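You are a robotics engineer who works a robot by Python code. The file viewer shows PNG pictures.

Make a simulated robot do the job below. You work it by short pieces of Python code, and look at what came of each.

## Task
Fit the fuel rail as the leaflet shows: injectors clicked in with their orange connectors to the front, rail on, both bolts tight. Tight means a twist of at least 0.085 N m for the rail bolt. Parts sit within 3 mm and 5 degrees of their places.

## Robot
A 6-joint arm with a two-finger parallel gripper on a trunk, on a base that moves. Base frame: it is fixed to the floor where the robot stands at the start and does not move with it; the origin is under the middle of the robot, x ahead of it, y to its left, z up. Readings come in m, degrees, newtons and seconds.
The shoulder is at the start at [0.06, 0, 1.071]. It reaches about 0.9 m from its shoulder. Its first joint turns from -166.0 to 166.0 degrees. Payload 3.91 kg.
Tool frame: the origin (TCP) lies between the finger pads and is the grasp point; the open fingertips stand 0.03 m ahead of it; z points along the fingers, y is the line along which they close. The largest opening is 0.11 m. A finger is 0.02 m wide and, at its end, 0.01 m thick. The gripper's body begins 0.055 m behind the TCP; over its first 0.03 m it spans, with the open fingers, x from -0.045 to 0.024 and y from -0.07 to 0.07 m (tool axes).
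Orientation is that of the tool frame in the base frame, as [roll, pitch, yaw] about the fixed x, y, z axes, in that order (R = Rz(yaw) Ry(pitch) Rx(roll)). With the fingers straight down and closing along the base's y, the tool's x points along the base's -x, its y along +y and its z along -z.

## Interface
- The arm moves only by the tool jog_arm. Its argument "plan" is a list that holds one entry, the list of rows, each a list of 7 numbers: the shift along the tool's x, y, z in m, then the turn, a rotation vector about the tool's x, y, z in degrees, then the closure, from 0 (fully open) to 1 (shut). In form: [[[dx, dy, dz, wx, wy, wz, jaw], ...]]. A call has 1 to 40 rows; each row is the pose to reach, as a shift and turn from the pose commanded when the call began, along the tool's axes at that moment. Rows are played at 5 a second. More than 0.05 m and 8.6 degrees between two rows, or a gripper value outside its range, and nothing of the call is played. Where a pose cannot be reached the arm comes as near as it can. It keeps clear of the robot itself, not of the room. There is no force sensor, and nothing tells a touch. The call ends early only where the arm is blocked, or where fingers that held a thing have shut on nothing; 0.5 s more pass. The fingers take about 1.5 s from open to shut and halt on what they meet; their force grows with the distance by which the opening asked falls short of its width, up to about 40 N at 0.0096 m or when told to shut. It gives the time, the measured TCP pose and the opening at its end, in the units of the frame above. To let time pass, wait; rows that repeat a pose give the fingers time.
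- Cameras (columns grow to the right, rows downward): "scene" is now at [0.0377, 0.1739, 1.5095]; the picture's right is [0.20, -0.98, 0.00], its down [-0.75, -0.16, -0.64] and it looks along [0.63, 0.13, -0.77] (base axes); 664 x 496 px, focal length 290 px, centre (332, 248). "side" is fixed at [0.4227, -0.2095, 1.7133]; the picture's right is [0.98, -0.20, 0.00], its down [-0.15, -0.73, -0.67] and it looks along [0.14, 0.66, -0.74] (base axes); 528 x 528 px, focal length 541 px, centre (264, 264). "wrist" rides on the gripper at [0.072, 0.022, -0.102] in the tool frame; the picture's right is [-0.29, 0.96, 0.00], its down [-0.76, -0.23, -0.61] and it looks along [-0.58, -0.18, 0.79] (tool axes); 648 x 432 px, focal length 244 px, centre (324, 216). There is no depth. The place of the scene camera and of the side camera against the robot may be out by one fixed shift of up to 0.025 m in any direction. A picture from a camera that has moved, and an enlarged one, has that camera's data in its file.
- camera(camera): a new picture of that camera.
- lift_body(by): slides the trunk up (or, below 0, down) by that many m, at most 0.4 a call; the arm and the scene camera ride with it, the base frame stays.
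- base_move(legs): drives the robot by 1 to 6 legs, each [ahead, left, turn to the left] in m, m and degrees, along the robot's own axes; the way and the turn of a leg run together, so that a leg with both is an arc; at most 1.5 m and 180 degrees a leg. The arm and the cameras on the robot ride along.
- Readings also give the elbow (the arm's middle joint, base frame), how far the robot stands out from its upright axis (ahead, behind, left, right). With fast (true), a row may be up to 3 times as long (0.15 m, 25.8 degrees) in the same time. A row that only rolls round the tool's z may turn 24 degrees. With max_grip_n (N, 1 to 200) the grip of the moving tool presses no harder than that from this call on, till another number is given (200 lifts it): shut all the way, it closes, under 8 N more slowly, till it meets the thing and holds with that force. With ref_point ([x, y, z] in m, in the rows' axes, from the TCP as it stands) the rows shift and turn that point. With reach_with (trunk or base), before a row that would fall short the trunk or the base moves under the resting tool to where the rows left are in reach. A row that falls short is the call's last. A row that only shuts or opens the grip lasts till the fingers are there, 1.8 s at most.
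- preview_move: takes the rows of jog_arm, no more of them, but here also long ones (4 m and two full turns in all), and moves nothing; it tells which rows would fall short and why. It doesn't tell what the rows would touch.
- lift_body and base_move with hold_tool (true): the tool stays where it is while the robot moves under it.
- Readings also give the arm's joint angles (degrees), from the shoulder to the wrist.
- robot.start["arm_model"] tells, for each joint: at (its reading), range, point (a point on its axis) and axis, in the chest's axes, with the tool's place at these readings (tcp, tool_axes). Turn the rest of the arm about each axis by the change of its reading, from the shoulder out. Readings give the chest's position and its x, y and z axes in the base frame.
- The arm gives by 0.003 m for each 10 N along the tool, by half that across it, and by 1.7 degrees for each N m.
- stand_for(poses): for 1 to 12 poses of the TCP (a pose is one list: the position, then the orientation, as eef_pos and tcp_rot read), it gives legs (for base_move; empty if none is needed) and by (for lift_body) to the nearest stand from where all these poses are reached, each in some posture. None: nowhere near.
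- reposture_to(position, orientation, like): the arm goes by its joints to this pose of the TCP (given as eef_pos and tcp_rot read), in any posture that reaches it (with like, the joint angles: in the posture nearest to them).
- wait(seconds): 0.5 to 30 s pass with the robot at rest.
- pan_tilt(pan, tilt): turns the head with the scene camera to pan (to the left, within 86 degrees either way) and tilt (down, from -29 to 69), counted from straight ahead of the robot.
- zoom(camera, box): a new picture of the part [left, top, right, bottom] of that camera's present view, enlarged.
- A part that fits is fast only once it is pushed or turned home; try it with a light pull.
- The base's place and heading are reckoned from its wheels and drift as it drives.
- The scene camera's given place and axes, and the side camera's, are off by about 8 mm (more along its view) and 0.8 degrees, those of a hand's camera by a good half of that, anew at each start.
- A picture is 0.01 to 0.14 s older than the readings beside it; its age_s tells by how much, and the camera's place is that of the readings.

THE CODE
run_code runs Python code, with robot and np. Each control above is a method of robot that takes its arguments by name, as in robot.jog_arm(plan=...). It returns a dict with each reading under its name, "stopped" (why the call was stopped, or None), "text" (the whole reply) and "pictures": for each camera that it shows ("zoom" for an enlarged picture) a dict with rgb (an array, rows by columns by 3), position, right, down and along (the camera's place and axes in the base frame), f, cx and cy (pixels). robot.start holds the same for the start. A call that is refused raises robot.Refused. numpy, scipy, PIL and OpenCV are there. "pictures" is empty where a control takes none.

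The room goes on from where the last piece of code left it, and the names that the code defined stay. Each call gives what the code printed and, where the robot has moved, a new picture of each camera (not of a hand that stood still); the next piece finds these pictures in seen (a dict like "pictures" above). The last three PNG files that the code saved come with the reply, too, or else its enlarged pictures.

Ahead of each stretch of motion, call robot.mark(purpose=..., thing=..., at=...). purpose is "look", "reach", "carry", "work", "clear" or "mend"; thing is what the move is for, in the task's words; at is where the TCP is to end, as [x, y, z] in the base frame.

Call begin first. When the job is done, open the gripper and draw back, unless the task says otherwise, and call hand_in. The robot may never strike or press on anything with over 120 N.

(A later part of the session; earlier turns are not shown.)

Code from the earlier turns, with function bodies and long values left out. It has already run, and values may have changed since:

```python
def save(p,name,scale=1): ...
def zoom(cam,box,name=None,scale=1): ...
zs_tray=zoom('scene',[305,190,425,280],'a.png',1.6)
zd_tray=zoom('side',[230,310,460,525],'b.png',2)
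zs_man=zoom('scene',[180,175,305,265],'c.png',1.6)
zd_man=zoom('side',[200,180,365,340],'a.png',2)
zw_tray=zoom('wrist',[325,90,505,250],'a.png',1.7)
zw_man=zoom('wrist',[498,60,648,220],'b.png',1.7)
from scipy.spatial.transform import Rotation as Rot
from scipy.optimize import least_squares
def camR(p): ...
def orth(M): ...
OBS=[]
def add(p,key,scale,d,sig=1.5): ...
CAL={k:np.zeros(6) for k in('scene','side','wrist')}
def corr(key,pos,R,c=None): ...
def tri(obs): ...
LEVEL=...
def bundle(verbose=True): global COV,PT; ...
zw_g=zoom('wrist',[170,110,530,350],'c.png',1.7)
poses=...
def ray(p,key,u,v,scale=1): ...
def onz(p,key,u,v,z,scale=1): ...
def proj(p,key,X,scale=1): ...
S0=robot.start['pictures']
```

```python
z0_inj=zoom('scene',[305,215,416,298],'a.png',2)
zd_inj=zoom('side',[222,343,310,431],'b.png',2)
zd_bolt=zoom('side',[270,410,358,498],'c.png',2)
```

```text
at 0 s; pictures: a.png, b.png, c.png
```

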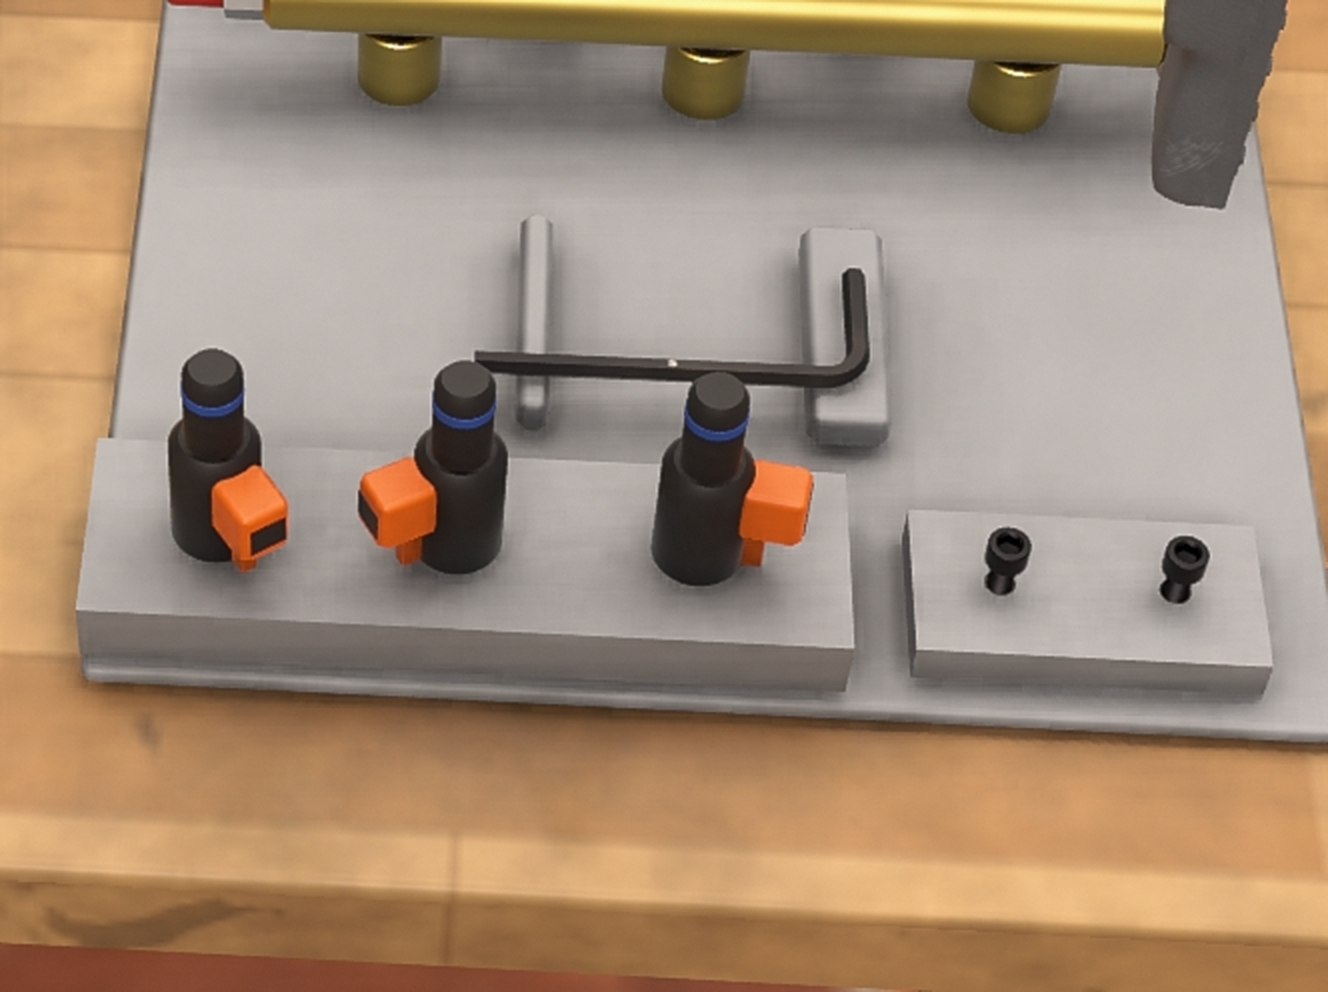

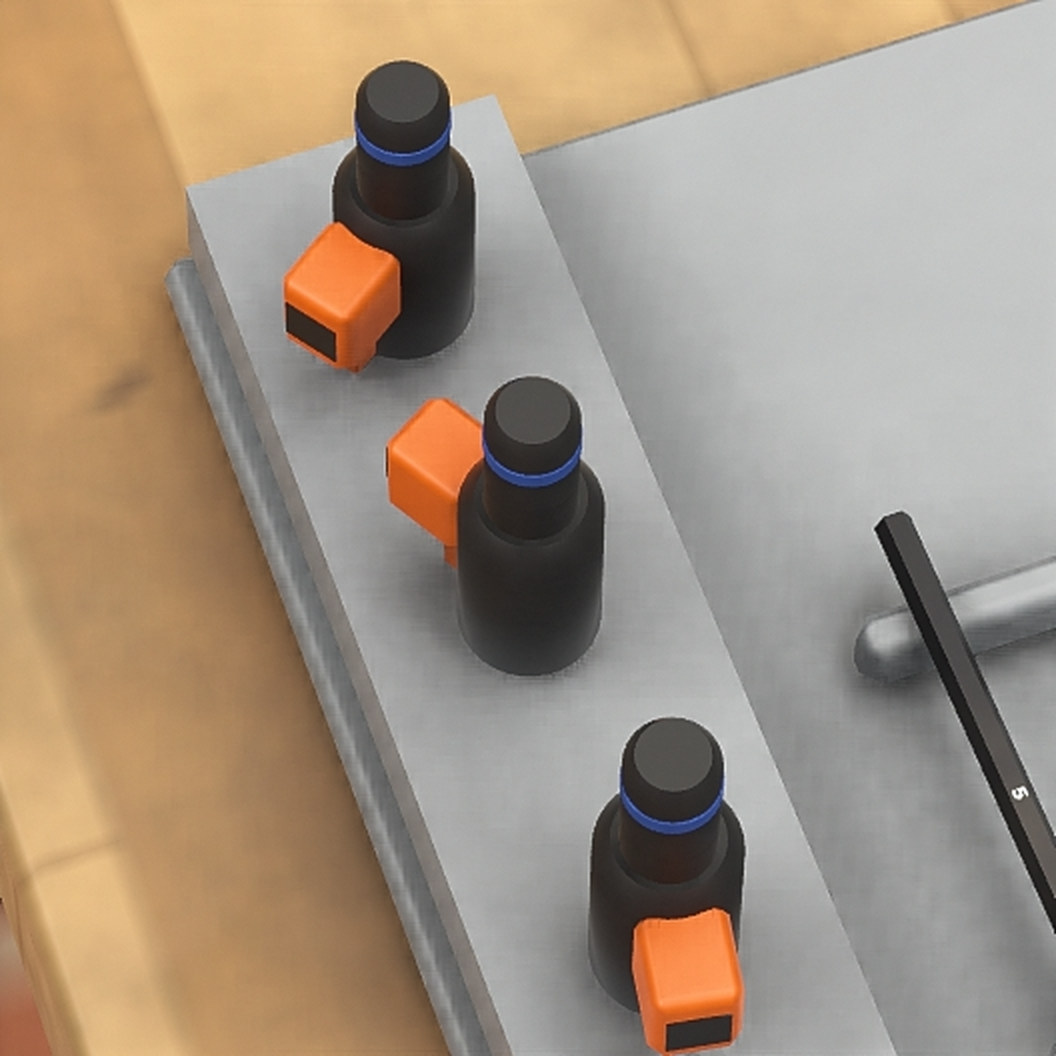

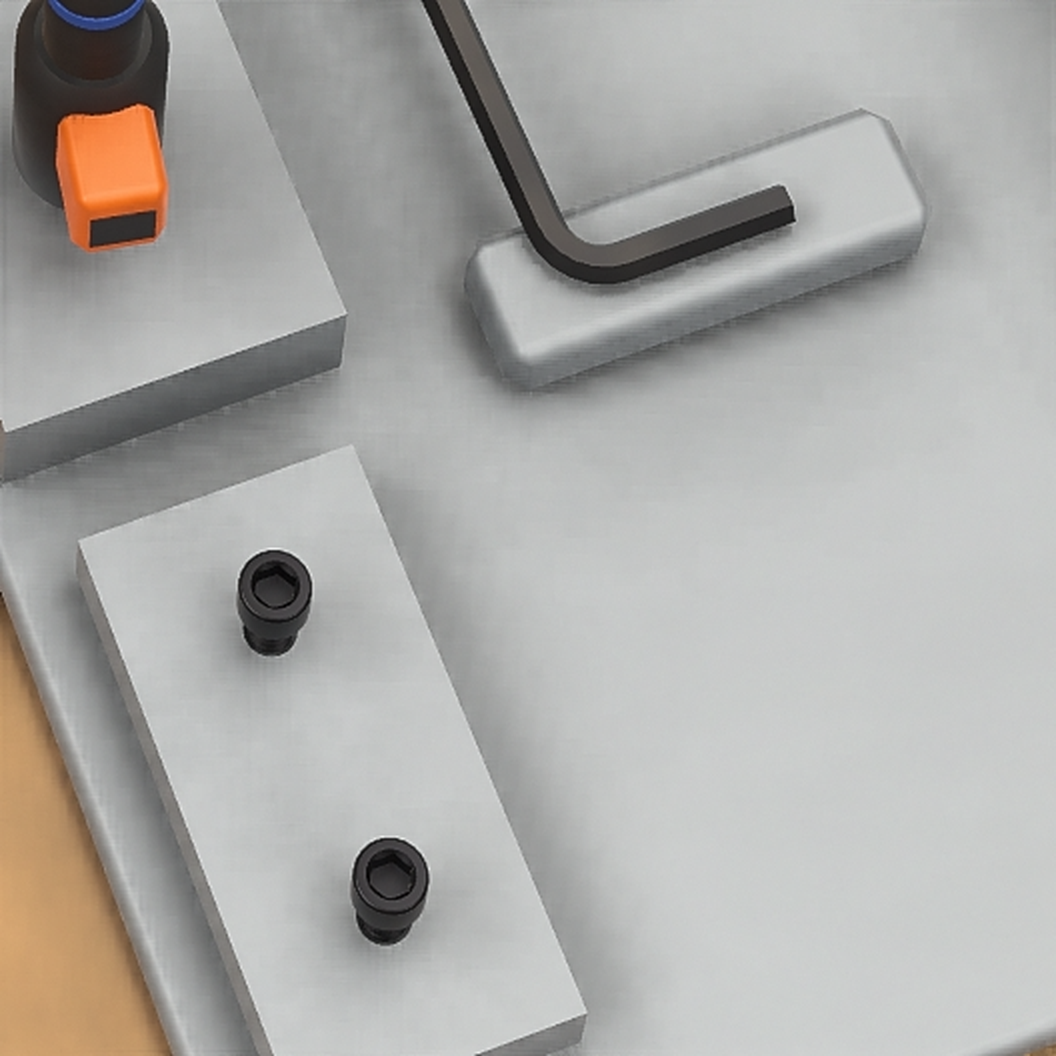

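```python
zd_sock=zoom('side',[215,194,303,282],'a.png',2)
zd_rail=zoom('side',[300,320,450,470],'b.png',2)
zd_key=zoom('side',[265,365,353,453],'c.png',2)
```

```text
at 0 s; pictures: a.png, b.png, c.png
```

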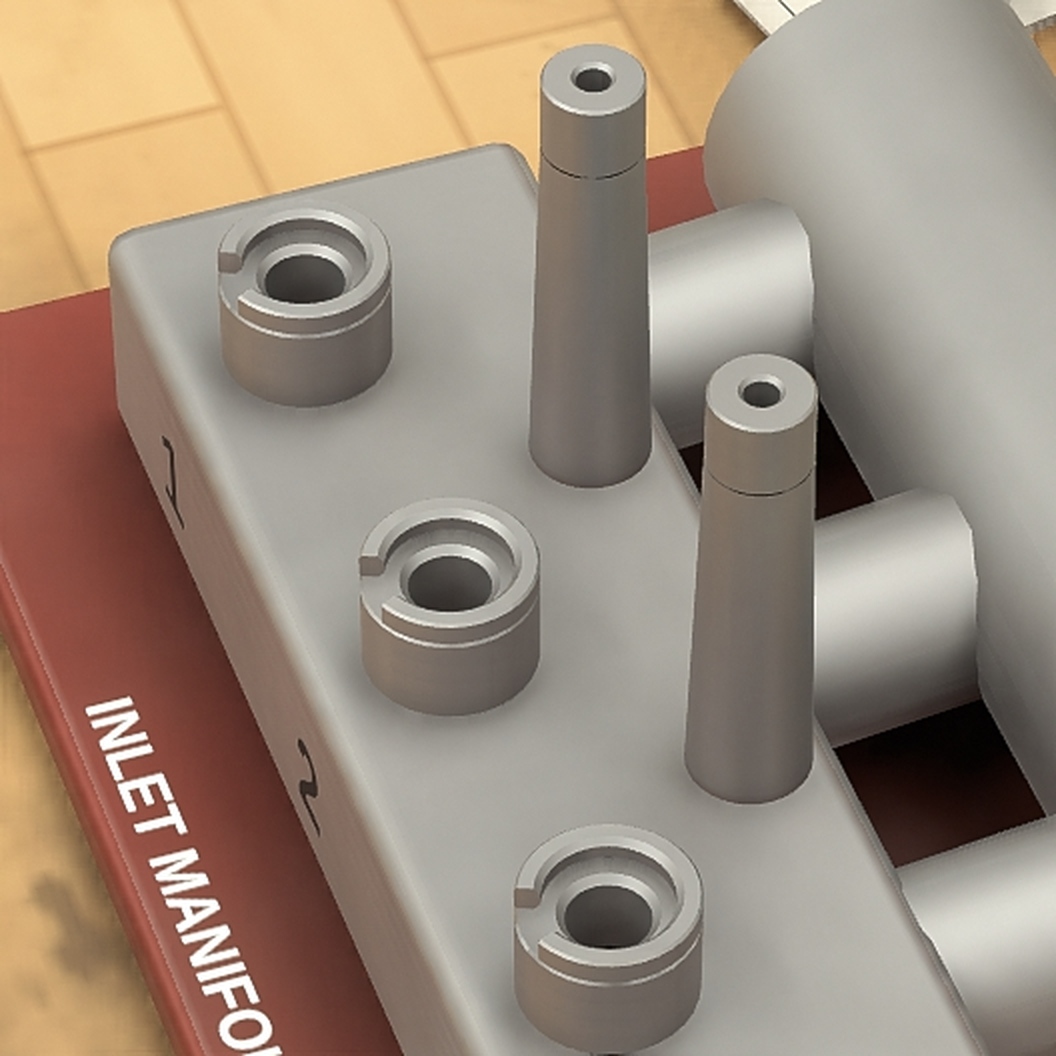

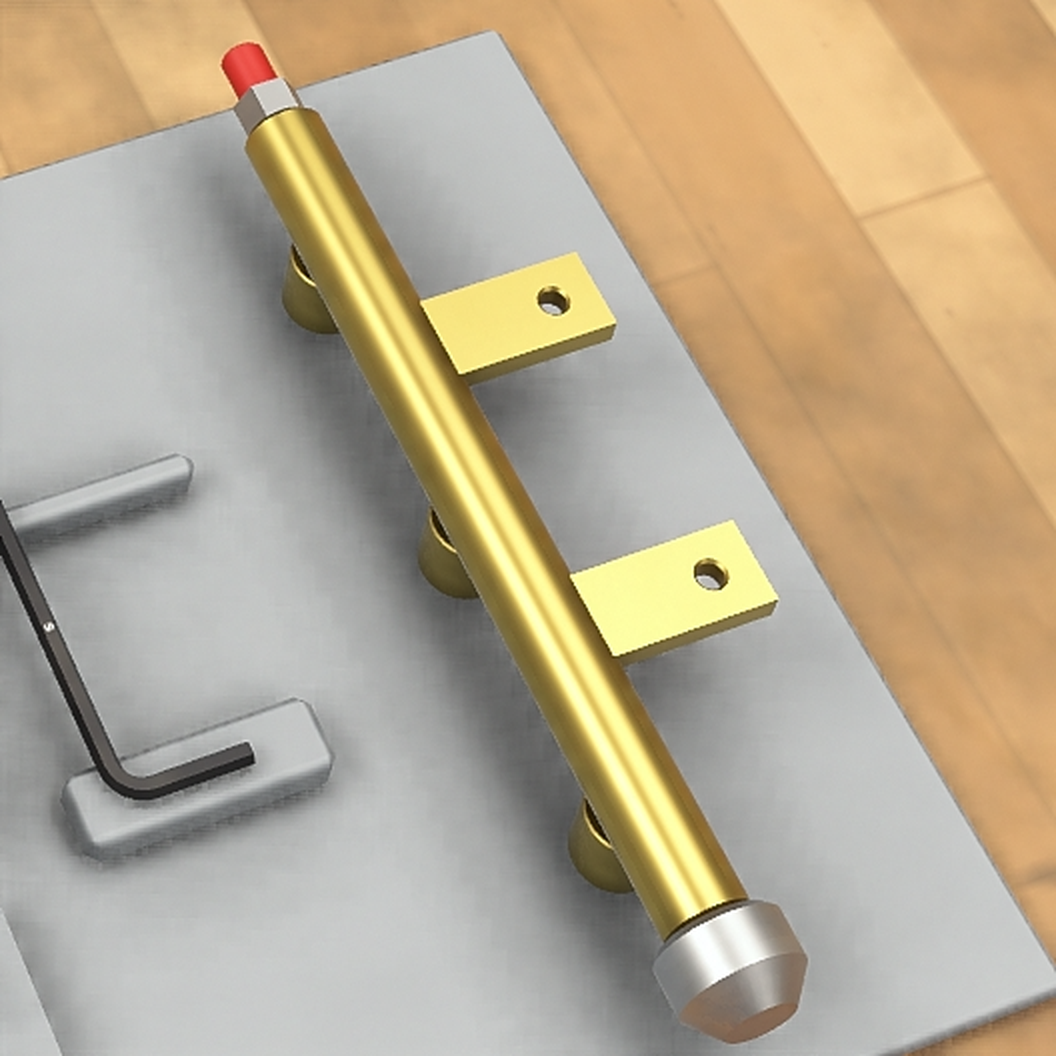

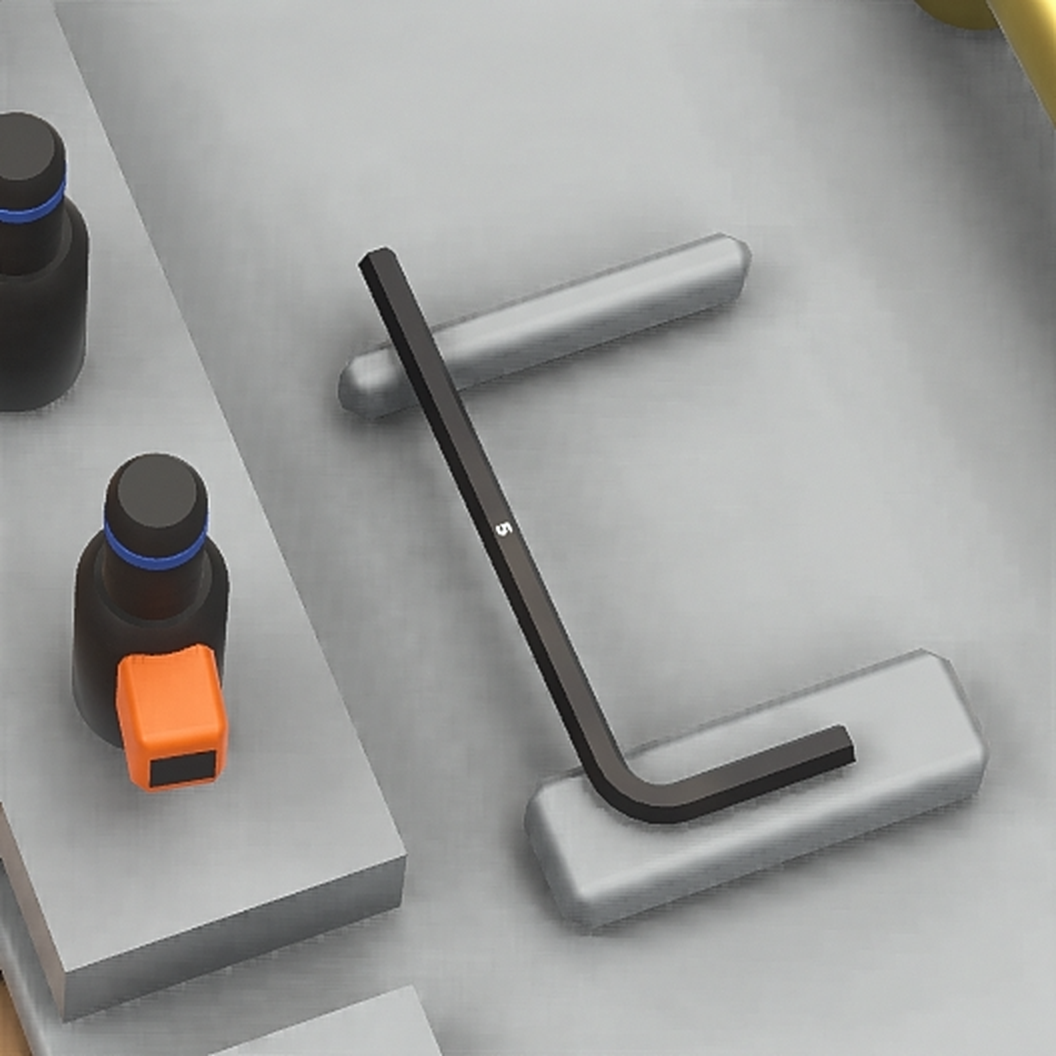

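```python
def Rrpy(r): return Rot.from_euler('xyz',r,degrees=True).as_matrix()
def Rdown(yaw): return Rrpy([180,0,yaw])
cur=robot.start
def row(P0,R0,P,R,jaw):
    return [*(R0.T@(np.array(P)-P0)),*np.degrees(Rot.from_matrix(R0.T@R).as_rotvec()),jaw]
P0=np.array(cur['eef_pos']);R0=Rrpy(cur['tcp_rot'])
sh=np.array([0.09,0.40,0])
for n,P,y in (('s1',[0.539,0.631,1.0],188),('s1up',[0.539,0.631,1.1],188),('p1',[0.584,0.598,1.09],188),('b2',[0.54,0.08,0.91],188),('A',[0.508,0.296,0.93],220),('rail',[0.685,0.21,0.91],98),('rail',[0.685,0.21,1.08],278)):
    r=robot.preview_move(plan=[[[float(v) for v in row(P0,R0,np.array(P)-sh,Rdown(y),0)]]])
    print(n,r['text'])
```

```text
s1 every row is in reach
s1up every row is in reach
p1 every row is in reach
b2 every row is in reach
A every row is in reach
rail every row is in reach
rail every row is in reach
at 0 s; pictures: scene, wrist, side
```

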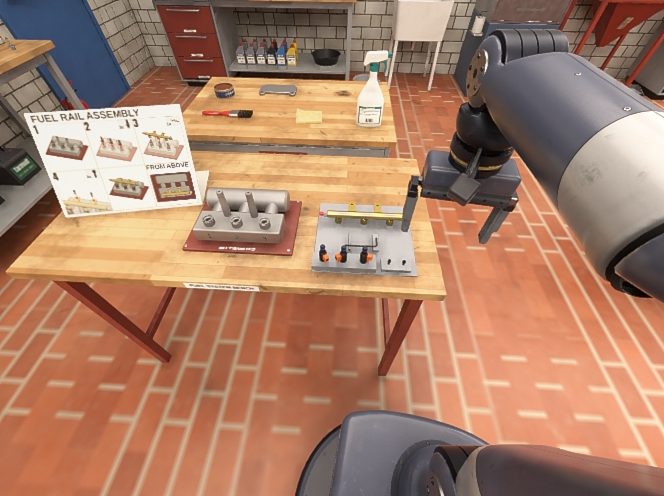

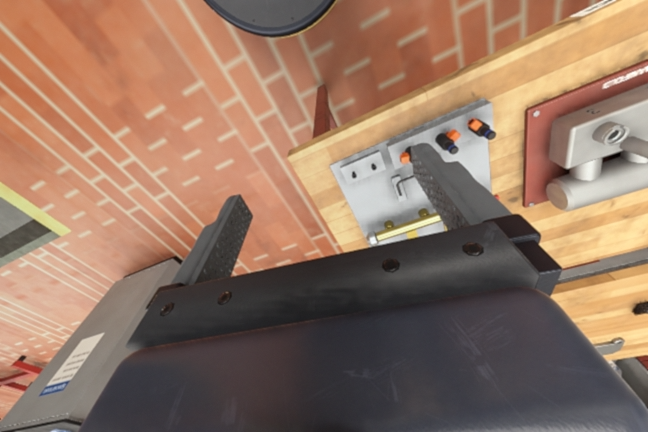

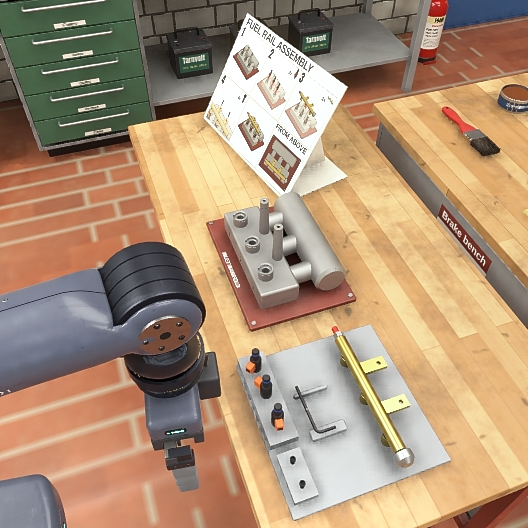

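```python
robot.mark(purpose='reach',thing='injector',at=[0.48,0.47,1.20])
cur=robot.base_move(legs=[[0.09,0.40,0]])
print(cur['text'])
```

```text
t: 2.8
eef_pos: [0.4739, 0.464, 1.2013]
tcp_rot: [-179.9, -0.1, -179.7]
width: 0.11
joint angles: [-11.7, 4.1, 0.0, 85.9, 0.0, 90.0, 11.7]
elbow: [0.1455, 0.3931, 1.4383]
trunk travel left (down, up): [-0.511, 0.079]
robot x, y, heading: [0.0897, 0.3906, 0.5]
stands out: [0.431, 0.296, 0.296, 0.296]
chest position: [0.0895, 0.3954, 1.0715]
chest axes: [[1.0, 0.0053, -0.0002], [-0.0053, 1.0, -0.0006], [0.0002, 0.0006, 1.0]]
head pan, tilt: [11.7, 50.3]
at 3 s; pictures: scene, wrist, side
```

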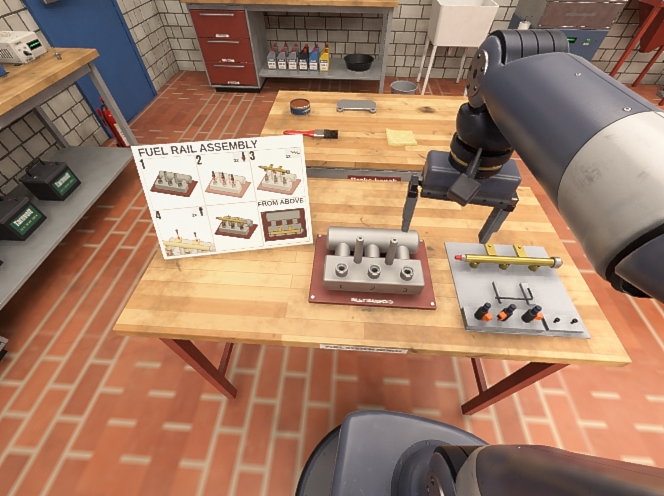

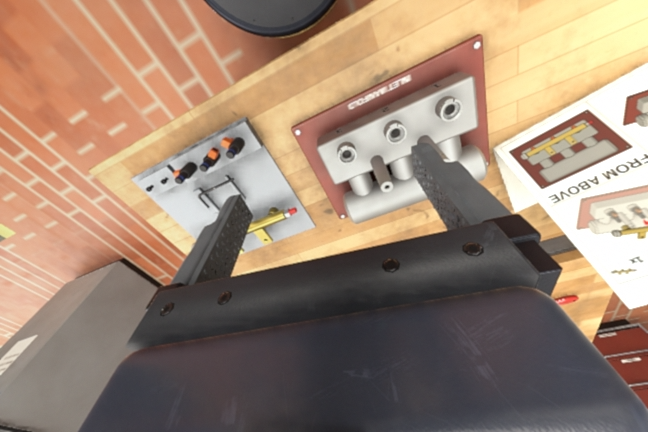

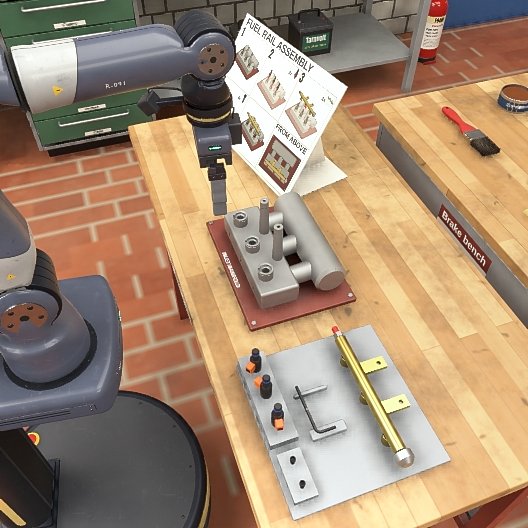

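```python
def camtool(r,p):
    R=Rrpy(r['tcp_rot']); return R.T@(p['position']-np.array(r['eef_pos'])), np.degrees(Rot.from_matrix(R.T@orth(camR(p))).as_rotvec())
print(camtool(robot.start,S0['wrist']),camtool(cur,seen['wrist']))
for c in ('scene','wrist','side'):
    print(c,seen[c]['position'],seen[c]['position']-S0[c]['position'],np.degrees(Rot.from_matrix(orth(camR(seen[c]))@orth(camR(S0[c])).T).as_rotvec()))
S1=dict(seen); r1=cur
z1_man=zoom('scene',[303,215,443,320],'a.png',2)
z1_tray=zoom('scene',[440,232,595,345],'b.png',2)
w1_man=zoom('wrist',[265,30,550,225],'c.png',2)
```

```text
(array([ 0.0747,  0.0218, -0.1008]), array([-25.8073, -34.904 , 102.545 ])) (array([ 0.0728,  0.0223, -0.1034]), array([-25.8476, -34.8304, 102.5521]))
scene [0.125  0.5687 1.5095] [0.0873 0.3948 0.    ] [-0.0059  0.0024  0.3021]
wrist [0.4012 0.4861 1.3048] [0.0892 0.3961 0.0023] [-0.0327  0.1115  0.3208]
side [ 0.4227 -0.2095  1.7133] [0. 0. 0.] [0. 0. 0.]
at 3 s; pictures: a.png, b.png, c.png
```

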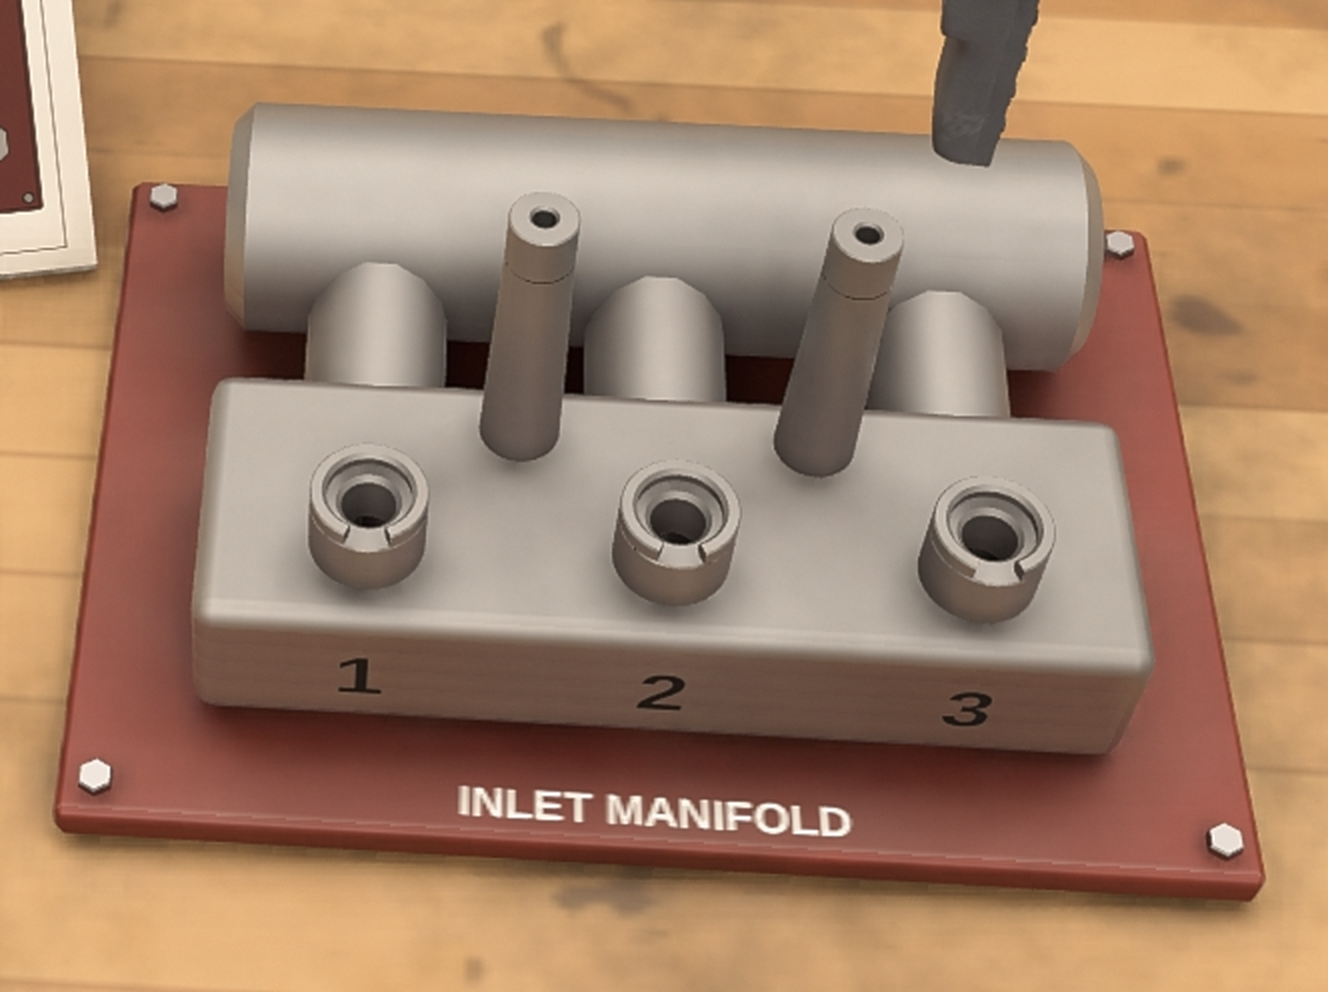

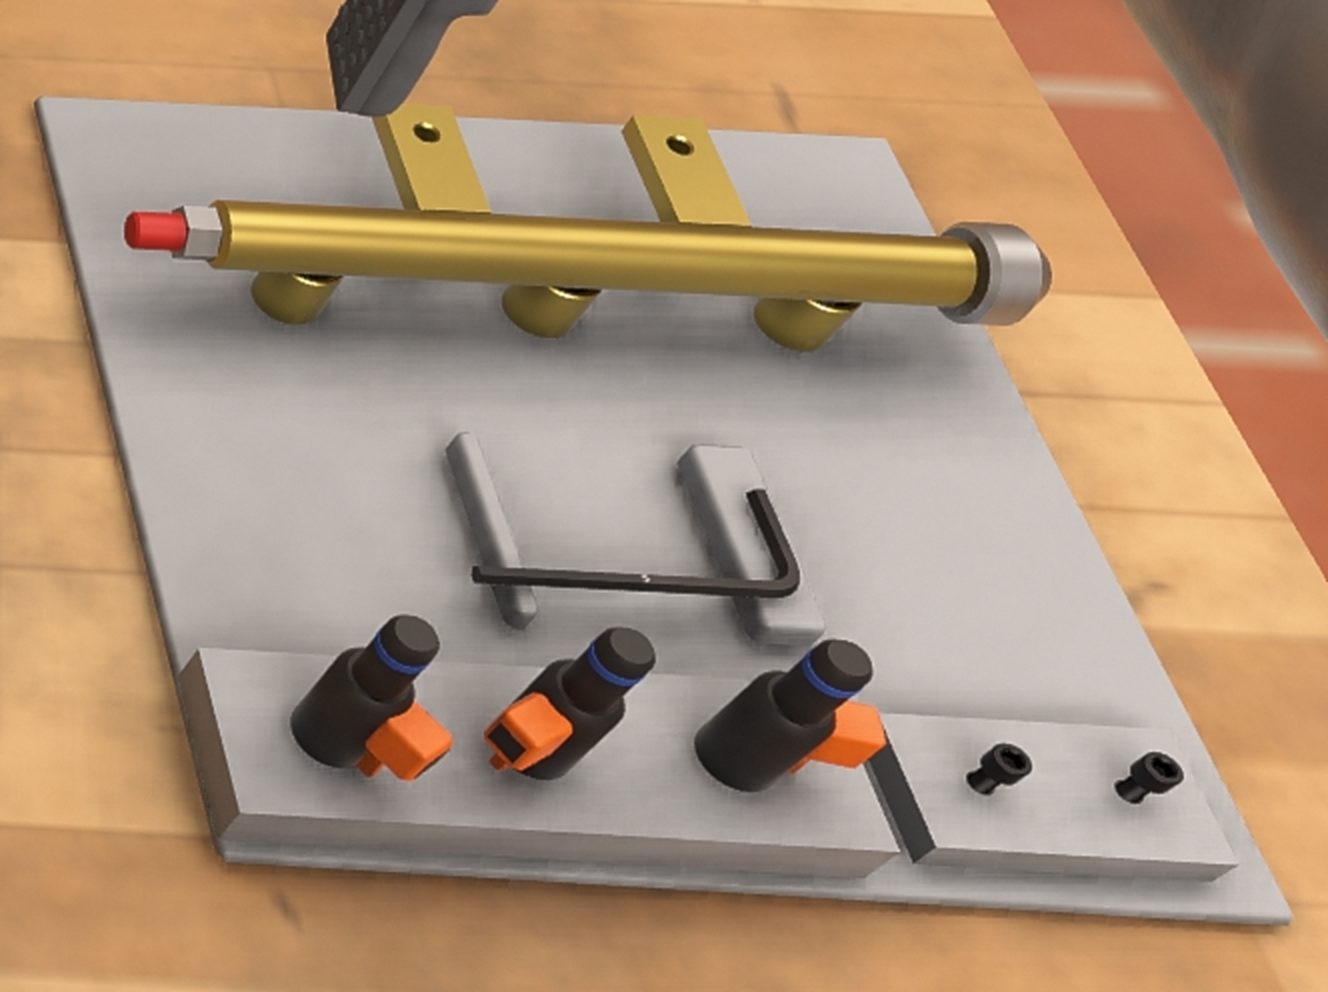

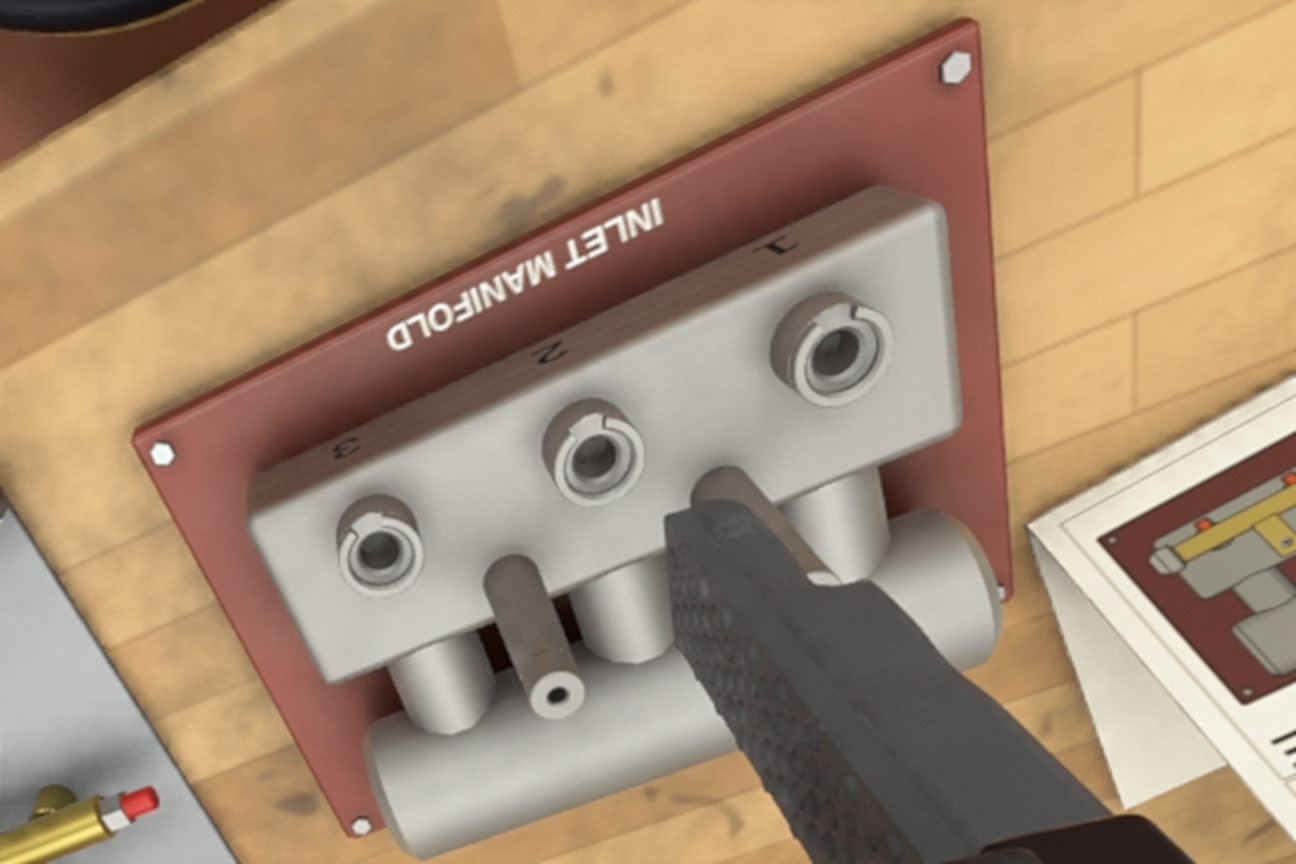

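```python
w1_tray=zoom('wrist',[125,110,325,255],'a.png',2)
z1_g=zoom('scene',[393,175,504,258],'b.png',2)
w1_g=zoom('wrist',[200,110,460,280],'c.png',2)
```

```text
at 3 s; pictures: a.png, b.png, c.png
```

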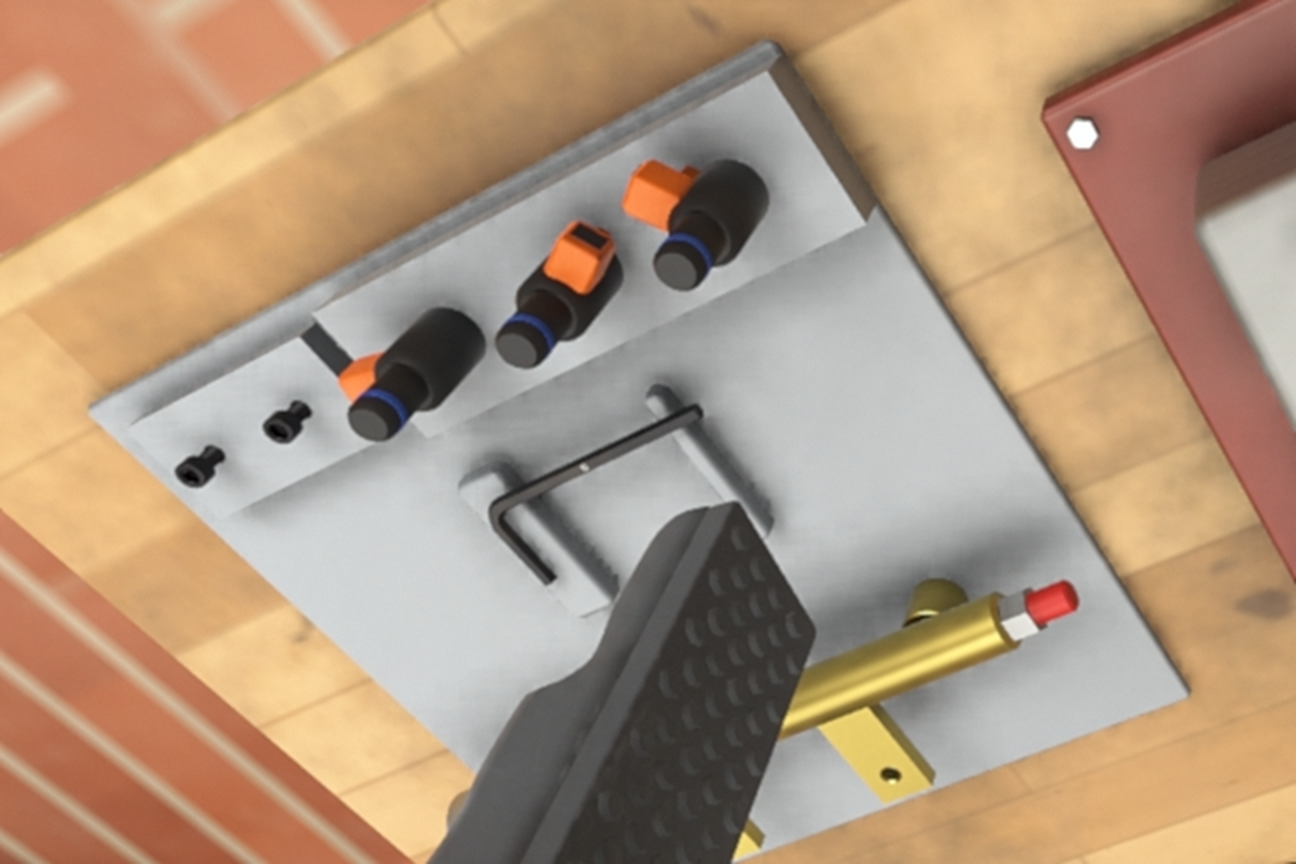

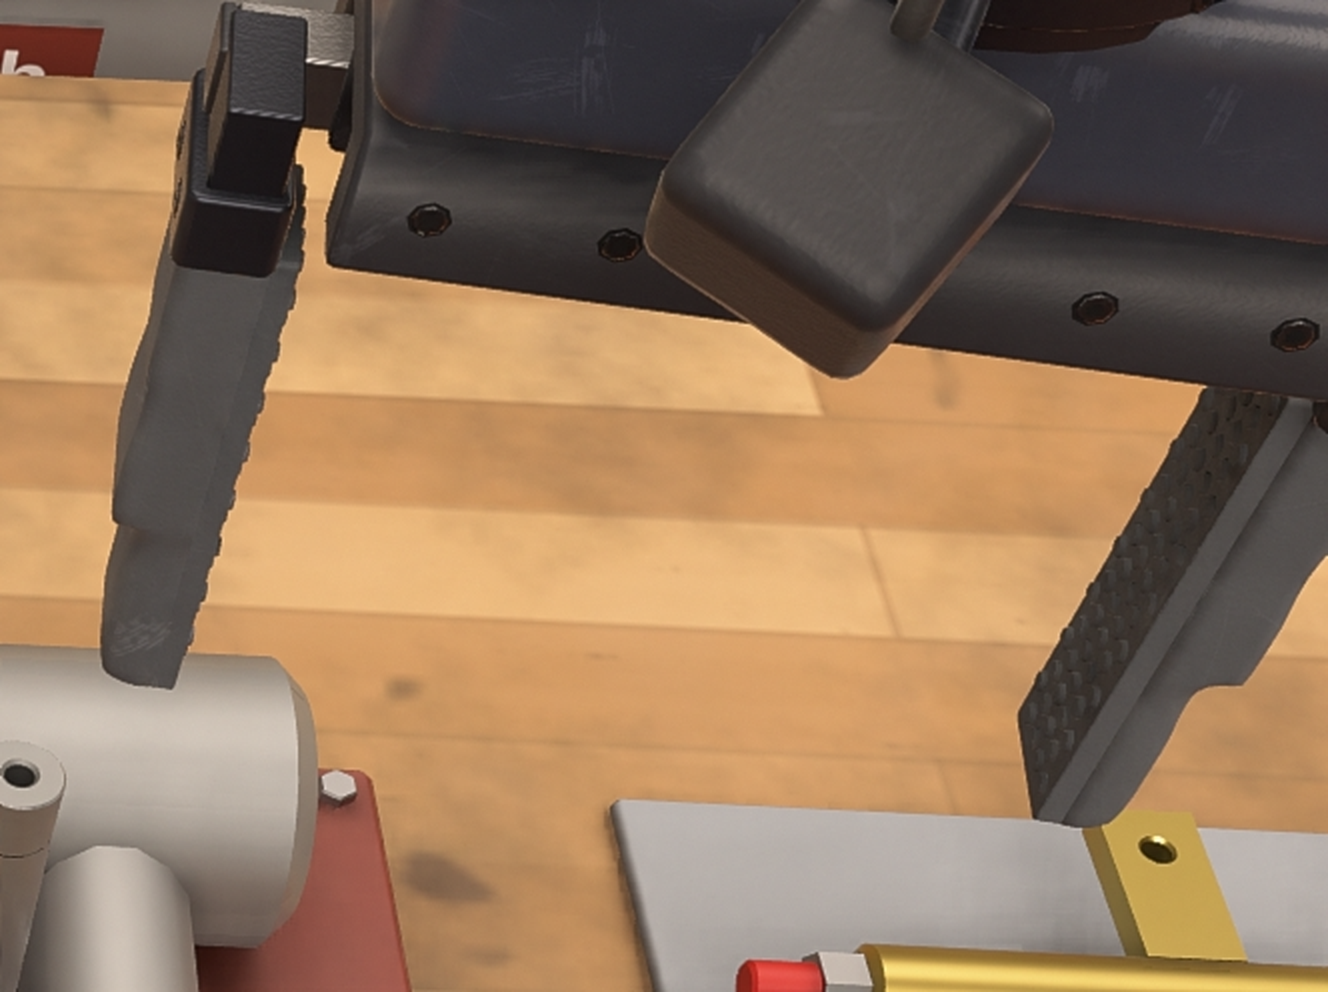

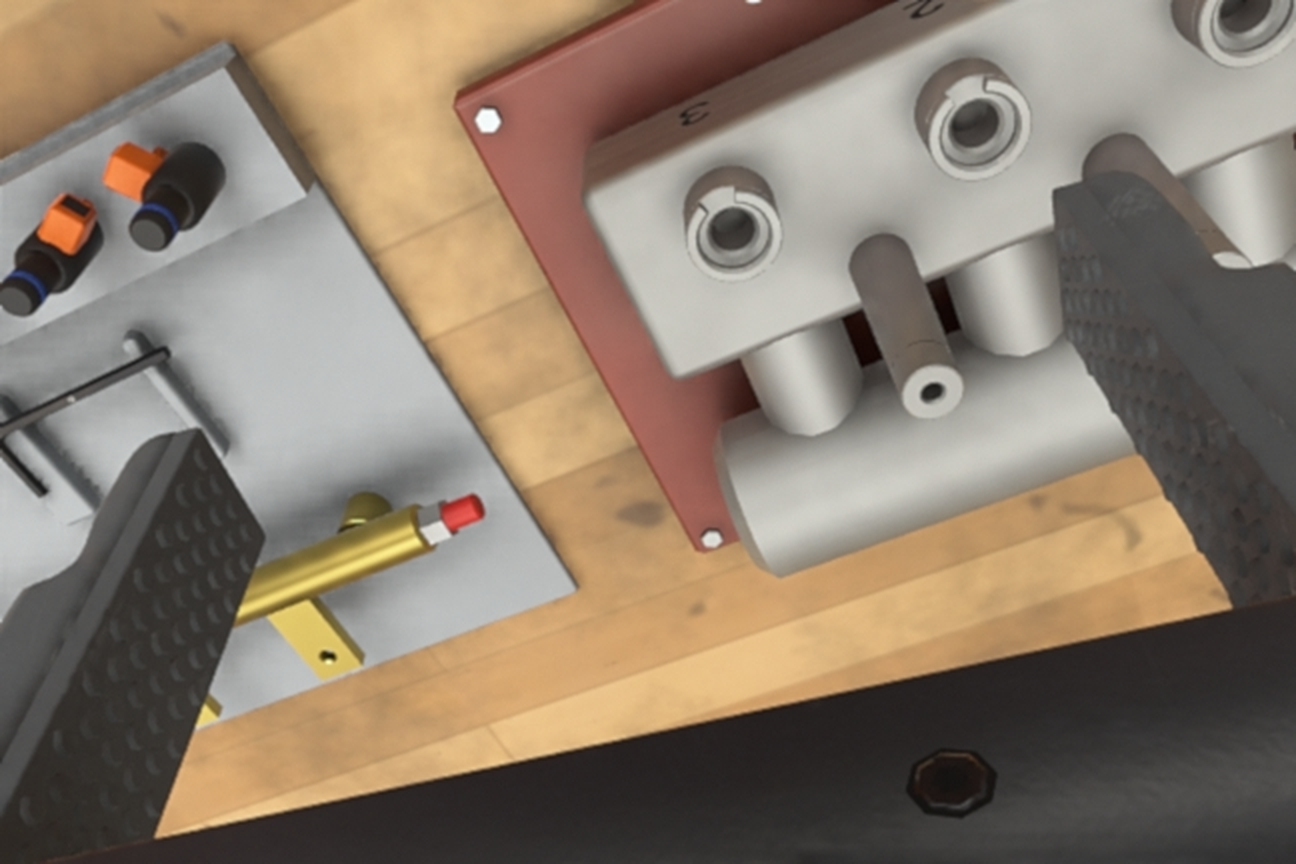

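```python
def TT(P,R):
    T=np.eye(4);T[:3,:3]=R;T[:3,3]=P;return T
def Tv(v): return TT(v[:3],Rot.from_rotvec(v[3:]).as_matrix())
def Tp(p): return TT(np.array(p['position']),orth(camR(p)))
inv=np.linalg.inv
CMD=TT([0.4730,0.4646,1.2015],Rdown(180.3)); JAW=0.0
M0=TT([0.072,0.022,-0.102],Rot.from_rotvec(np.radians([-25.83,-34.87,102.55])).as_matrix())
TOOL={'1':CMD.copy()}   # commanded tool pose of each stop
TSIG={'1':(0.0003,0.05)}
TS1=Tp(S1['scene']); TSD=Tp(S1['side']); B0=Tp(S0['scene'])@inv(TS1)
OB=[]
def add(p,cam,stop,scale,d,sig=1.0,w=None):
    for n,(u,v) in d.items():
        OB.append(dict(n=n,cam=cam,stop=stop,x=(u/scale-p['cx'])/p['f'],y=(v/scale-p['cy'])/p['f'],s=sig/scale/p['f'],w=w))
for o in OBS: OB.append(dict(n=o[0],cam=o[1],stop='0',x=o[4],y=o[5],s=o[6]/1.5,w=None))
add(z1_man,'scene','1',2,dict(p1=(544,217),p2=(868,233),hFL=(95,774),hFR=(1226,839),hBR=(1120,242),s1=(369.5,490),s2=(680,507),s3=(993,523)))
add(z1_tray,'scene','1',2,dict(A=(411,634),B=(626,647),C=(843,659),b1=(1012,759),b2=(1163,768),t1=(427,131),t2=(680,144),trBL=(39,97),trFR=(1293,917),iBL=(199,647),iFL=(240,814),iFR=(900,851),bFL=(936,849),bFR=(1238,866)))
add(w1_man,'wrist','1',2,dict(hFL=(956,68),hFR=(161,454),hBR=(361,826),p2=(558,695),s1=(840,355),s2=(599,459),s3=(381,554)))
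add(w1_tray,'wrist','1',2,dict(A=(679,269),B=(518,347),C=(371,421),b1=(279,429),b2=(191,475),t1=(891,775),trBL=(1187,693),trFR=(88,409),iFL=(768,69),iBL=(866,222),iFR=(311,313),bFL=(300,335),hFR=(1082,134)))
add(zd_inj,'side','1',2,dict(A=(403,91),B=(533,410),C=(673,754)))
add(zd_bolt,'side','1',2,dict(b1=(275,585),b2=(391,875),bBL=(352,445),bFL=(78,542),bBR=(587,1014),iBR=(347,314)))
add(zd_sock,'side','1',2,dict(p1=(593,78),p2=(762,392),s1=(305,261),s2=(450,562),s3=(609,894)))
add(zd_rail,'side','1',2,dict(t1=(554,301),t2=(711,574)))
add(w1_g,'wrist','1',2,{'f+-':(200,428),'f--':(265,535),'f++':(1053,190),'f-+':(1061,333)},1.5,0.11)
add(z1_g,'scene','1',2,{'f++':(173,688),'f+-':(1034,820),'f--':(1018,714),'g1':(429,220),'g2':(620,245),'g3':(1095,308),'g4':(1295,335)},1.5,0.11)
add(zw_g,'wrist','1',1.7,{'g1':(927,425),'g2':(676,475),'g3':(167,574)},1.5,0.11)
PAR={'mount':np.zeros(6),'scene':np.zeros(6),'side':np.zeros(6),'base0':np.zeros(3),'pad':np.array([0.01,0.0005,0.03]),'scr':np.array([0.024,0.05,0.028,-0.062])}
def toolT(stop,Q=None):
    Q=Q or PAR
    return TOOL[stop]@Tv(Q.get('d'+stop,np.zeros(6)))
SCN={}
def camT(cam,stop,Q=None):
    Q=Q or PAR
    if cam=='side': return TSD@Tv(Q['side'])
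    if stop=='0':
        b=Q['base0']; return Tv([b[0],b[1],0,0,0,b[2]])@B0@camT(cam,'1',Q)
    if cam=='scene':
        T=TS1@Tv(Q['scene']); T[:3,3]+=SCN.get(stop,0); return T
    return toolT(stop,Q)@M0@Tv(Q['mount'])
def istool(n): return n[0] in 'fg'
def point(o,Q):
    n=o['n']
    if n[0]=='f':
        a,b,c=Q['pad']; x=np.array([a*(1 if n[1]=='+' else -1),(o['w']/2+b)*(1 if n[2]=='+' else -1),c,1])
    elif n[0]=='g':
        gx,y1,y2,gz=Q['scr']; x=np.array([gx,[y1,y2,-y2,-y1][int(n[1])-1],gz,1])
    else: return Q['P'+n]
    return (toolT(o['stop'],Q)@x)[:3]
def tri(obs):
    A=np.zeros((3,3));b=np.zeros(3)
    for o in obs:
        T=camT(o['cam'],o['stop']); d=T[:3,:3]@np.array([o['x'],o['y'],1]);d/=np.linalg.norm(d)
        M=np.eye(3)-np.outer(d,d);A+=M;b+=M@T[:3,3]
    return np.linalg.solve(A,b)
def bundle(show=None):
    global PT
    names=sorted({o['n'] for o in OB if not istool(o['n']) and len({(q['cam'],q['stop']) for q in OB if q['n']==o['n']})>1})
    obs=[o for o in OB if istool(o['n']) or o['n'] in names]
    for n in names:
        if 'P'+n not in PAR: PAR['P'+n]=tri([o for o in obs if o['n']==n])
    stops=sorted({o['stop'] for o in obs if o['stop']!='0' and (o['cam']=='wrist' or istool(o['n']))})
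    for s in stops: PAR.setdefault('d'+s,np.zeros(6))
    keys=['mount','scene','side','base0','pad','scr']+['d'+s for s in stops]+['P'+n for n in names]
    idx=np.cumsum([0]+[len(PAR[k]) for k in keys])
    un=lambda x:{k:x[idx[i]:idx[i+1]] for i,k in enumerate(keys)}
    def res(x):
        Q=un(x);r=[];C={}
        for o in obs:
            k=(o['cam'],o['stop'])
            if k not in C: C[k]=camT(*k,Q)
            T=C[k]; q=T[:3,:3].T@(point(o,Q)-T[:3,3])
            r+=[(q[0]/q[2]-o['x'])/o['s'],(q[1]/q[2]-o['y'])/o['s']]
        for k,(a,b) in dict(mount=(0.003,.35),scene=(0.015,.7),side=(0.015,.7),**{'d'+s:TSIG[s] for s in stops}).items():
            r+=list(Q[k][:3]/a)+list(Q[k][3:]/np.radians(b))
        r+=list(Q['base0']/[0.005,0.005,0.01])+list((Q['pad']-[0.01,0.0003,0.03])/[0.002,0.0005,0.0005])
        for g in LEVEL:
            g=[n for n in g if n in names]
            m=np.mean([Q['P'+n][2] for n in g]); r+=[(Q['P'+n][2]-m)/0.0002 for n in g]
        return np.array(r)
    s=least_squares(res,np.concatenate([PAR[k] for k in keys]),x_scale=0.001,loss='soft_l1',f_scale=2)
    PAR.update(un(s.x)); PT={n:PAR['P'+n] for n in names}
    sd=un(np.sqrt(np.diag(np.linalg.inv(s.jac.T@s.jac))))
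    print('rms',np.sqrt(np.mean(s.fun[:2*len(obs)]**2)))
    for k in keys:
        if len(PAR[k])==6: print(k,np.round(PAR[k][:3]*1000,2),np.round(np.degrees(PAR[k][3:]),2),'sd',np.round(sd[k][:3]*1000,2),np.round(np.degrees(sd[k][3:]),2))
        elif show is None or k[0]!='P' or k[1:] in show: print(k,PAR[k],np.round(sd[k]*1000,2))
    for i,o in enumerate(obs):
        if np.hypot(*s.fun[2*i:2*i+2])>2.5: print('res',o['n'],o['cam'],o['stop'],s.fun[2*i:2*i+2])
bundle()
```

```text
rms 0.8289657830107476
mount [-1.06 -0.3  -5.67] [0.12 0.24 0.07] sd [0.19 0.44 1.12] [0.1  0.07 0.07]
scene [-1.74 -7.11  1.47] [-0.2  -0.05 -0.27] sd [1.35 0.94 3.1 ] [0.09 0.07 0.08]
side [ -6.58 -17.25  -3.98] [-0.2  -0.21 -0.78] sd [1.92 1.74 5.74] [0.08 0.11 0.1 ]
base0 [ 0.0008  0.0026 -0.0002] [0.9  2.67 0.51]
pad [0.0095 0.0002 0.0301] [0.12 0.37 0.5 ]
scr [ 0.0232  0.0453  0.0248 -0.063 ] [0.36 0.33 0.19 0.83]
d1 [ 0.   -0.01  0.01] [0.02 0.   0.  ] sd [0.3 0.3 0.3] [0.04 0.05 0.05]
PA [0.5065 0.3003 0.9425] [0.68 1.18 1.77]
PB [0.5145 0.2466 0.9424] [0.74 1.53 1.78]
PC [0.5227 0.1931 0.9424] [0.81 1.88 1.77]
Pb1 [0.533  0.1244 0.8947] [0.94 2.33 2.08]
Pb2 [0.539  0.0853 0.8947] [1.   2.59 2.08]
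PbBL [0.5496 0.1467 0.8801] [1.   2.19 2.18]
PbBR [0.5614 0.0685 0.8802] [1.12 2.71 2.18]
PbFL [0.5106 0.1408 0.88  ] [0.87 2.22 2.17]
PbFR [0.5223 0.0629 0.88  ] [1.   2.75 2.18]
PhBR [0.7243 0.4341 0.8794] [1.91 0.64 2.19]
PhFL [0.4773 0.6941 0.8796] [0.76 1.61 2.19]
PhFR [0.5215 0.403  0.8795] [0.75 0.59 2.18]
PiBL [0.5262 0.3328 0.8865] [0.79 0.99 2.13]
PiBR [0.5521 0.162  0.8864] [0.99 2.09 2.13]
PiFL [0.4775 0.3255 0.8864] [0.67 1.03 2.13]
PiFR [0.5034 0.1547 0.8865] [0.84 2.13 2.13]
Pp1 [0.5803 0.6007 1.009 ] [0.99 1.01 1.41]
Pp2 [0.5922 0.5226 1.0089] [1.03 0.58 1.4 ]
Ps1 [0.5354 0.6336 0.9453] [0.83 1.21 1.78]
Ps2 [0.5473 0.5558 0.9454] [0.84 0.73 1.77]
Ps3 [0.559  0.4779 0.9453] [0.87 0.42 1.77]
Pt1 [0.7176 0.2573 0.908 ] [1.85 1.53 2.04]
Pt2 [0.7294 0.1792 0.908 ] [1.95 2.02 2.05]
PtrBL [0.7438 0.3647 0.868 ] [2.05 0.94 2.27]
PtrFR [0.517  0.0436 0.8679] [1.   2.87 2.26]
res trFR scene 0 [-0.2547 -3.2643]
res s1 wrist 1 [1.5264 2.2568]
res s2 wrist 1 [0.0701 3.4238]
at 3 s; pictures: none, as the robot has not moved
```

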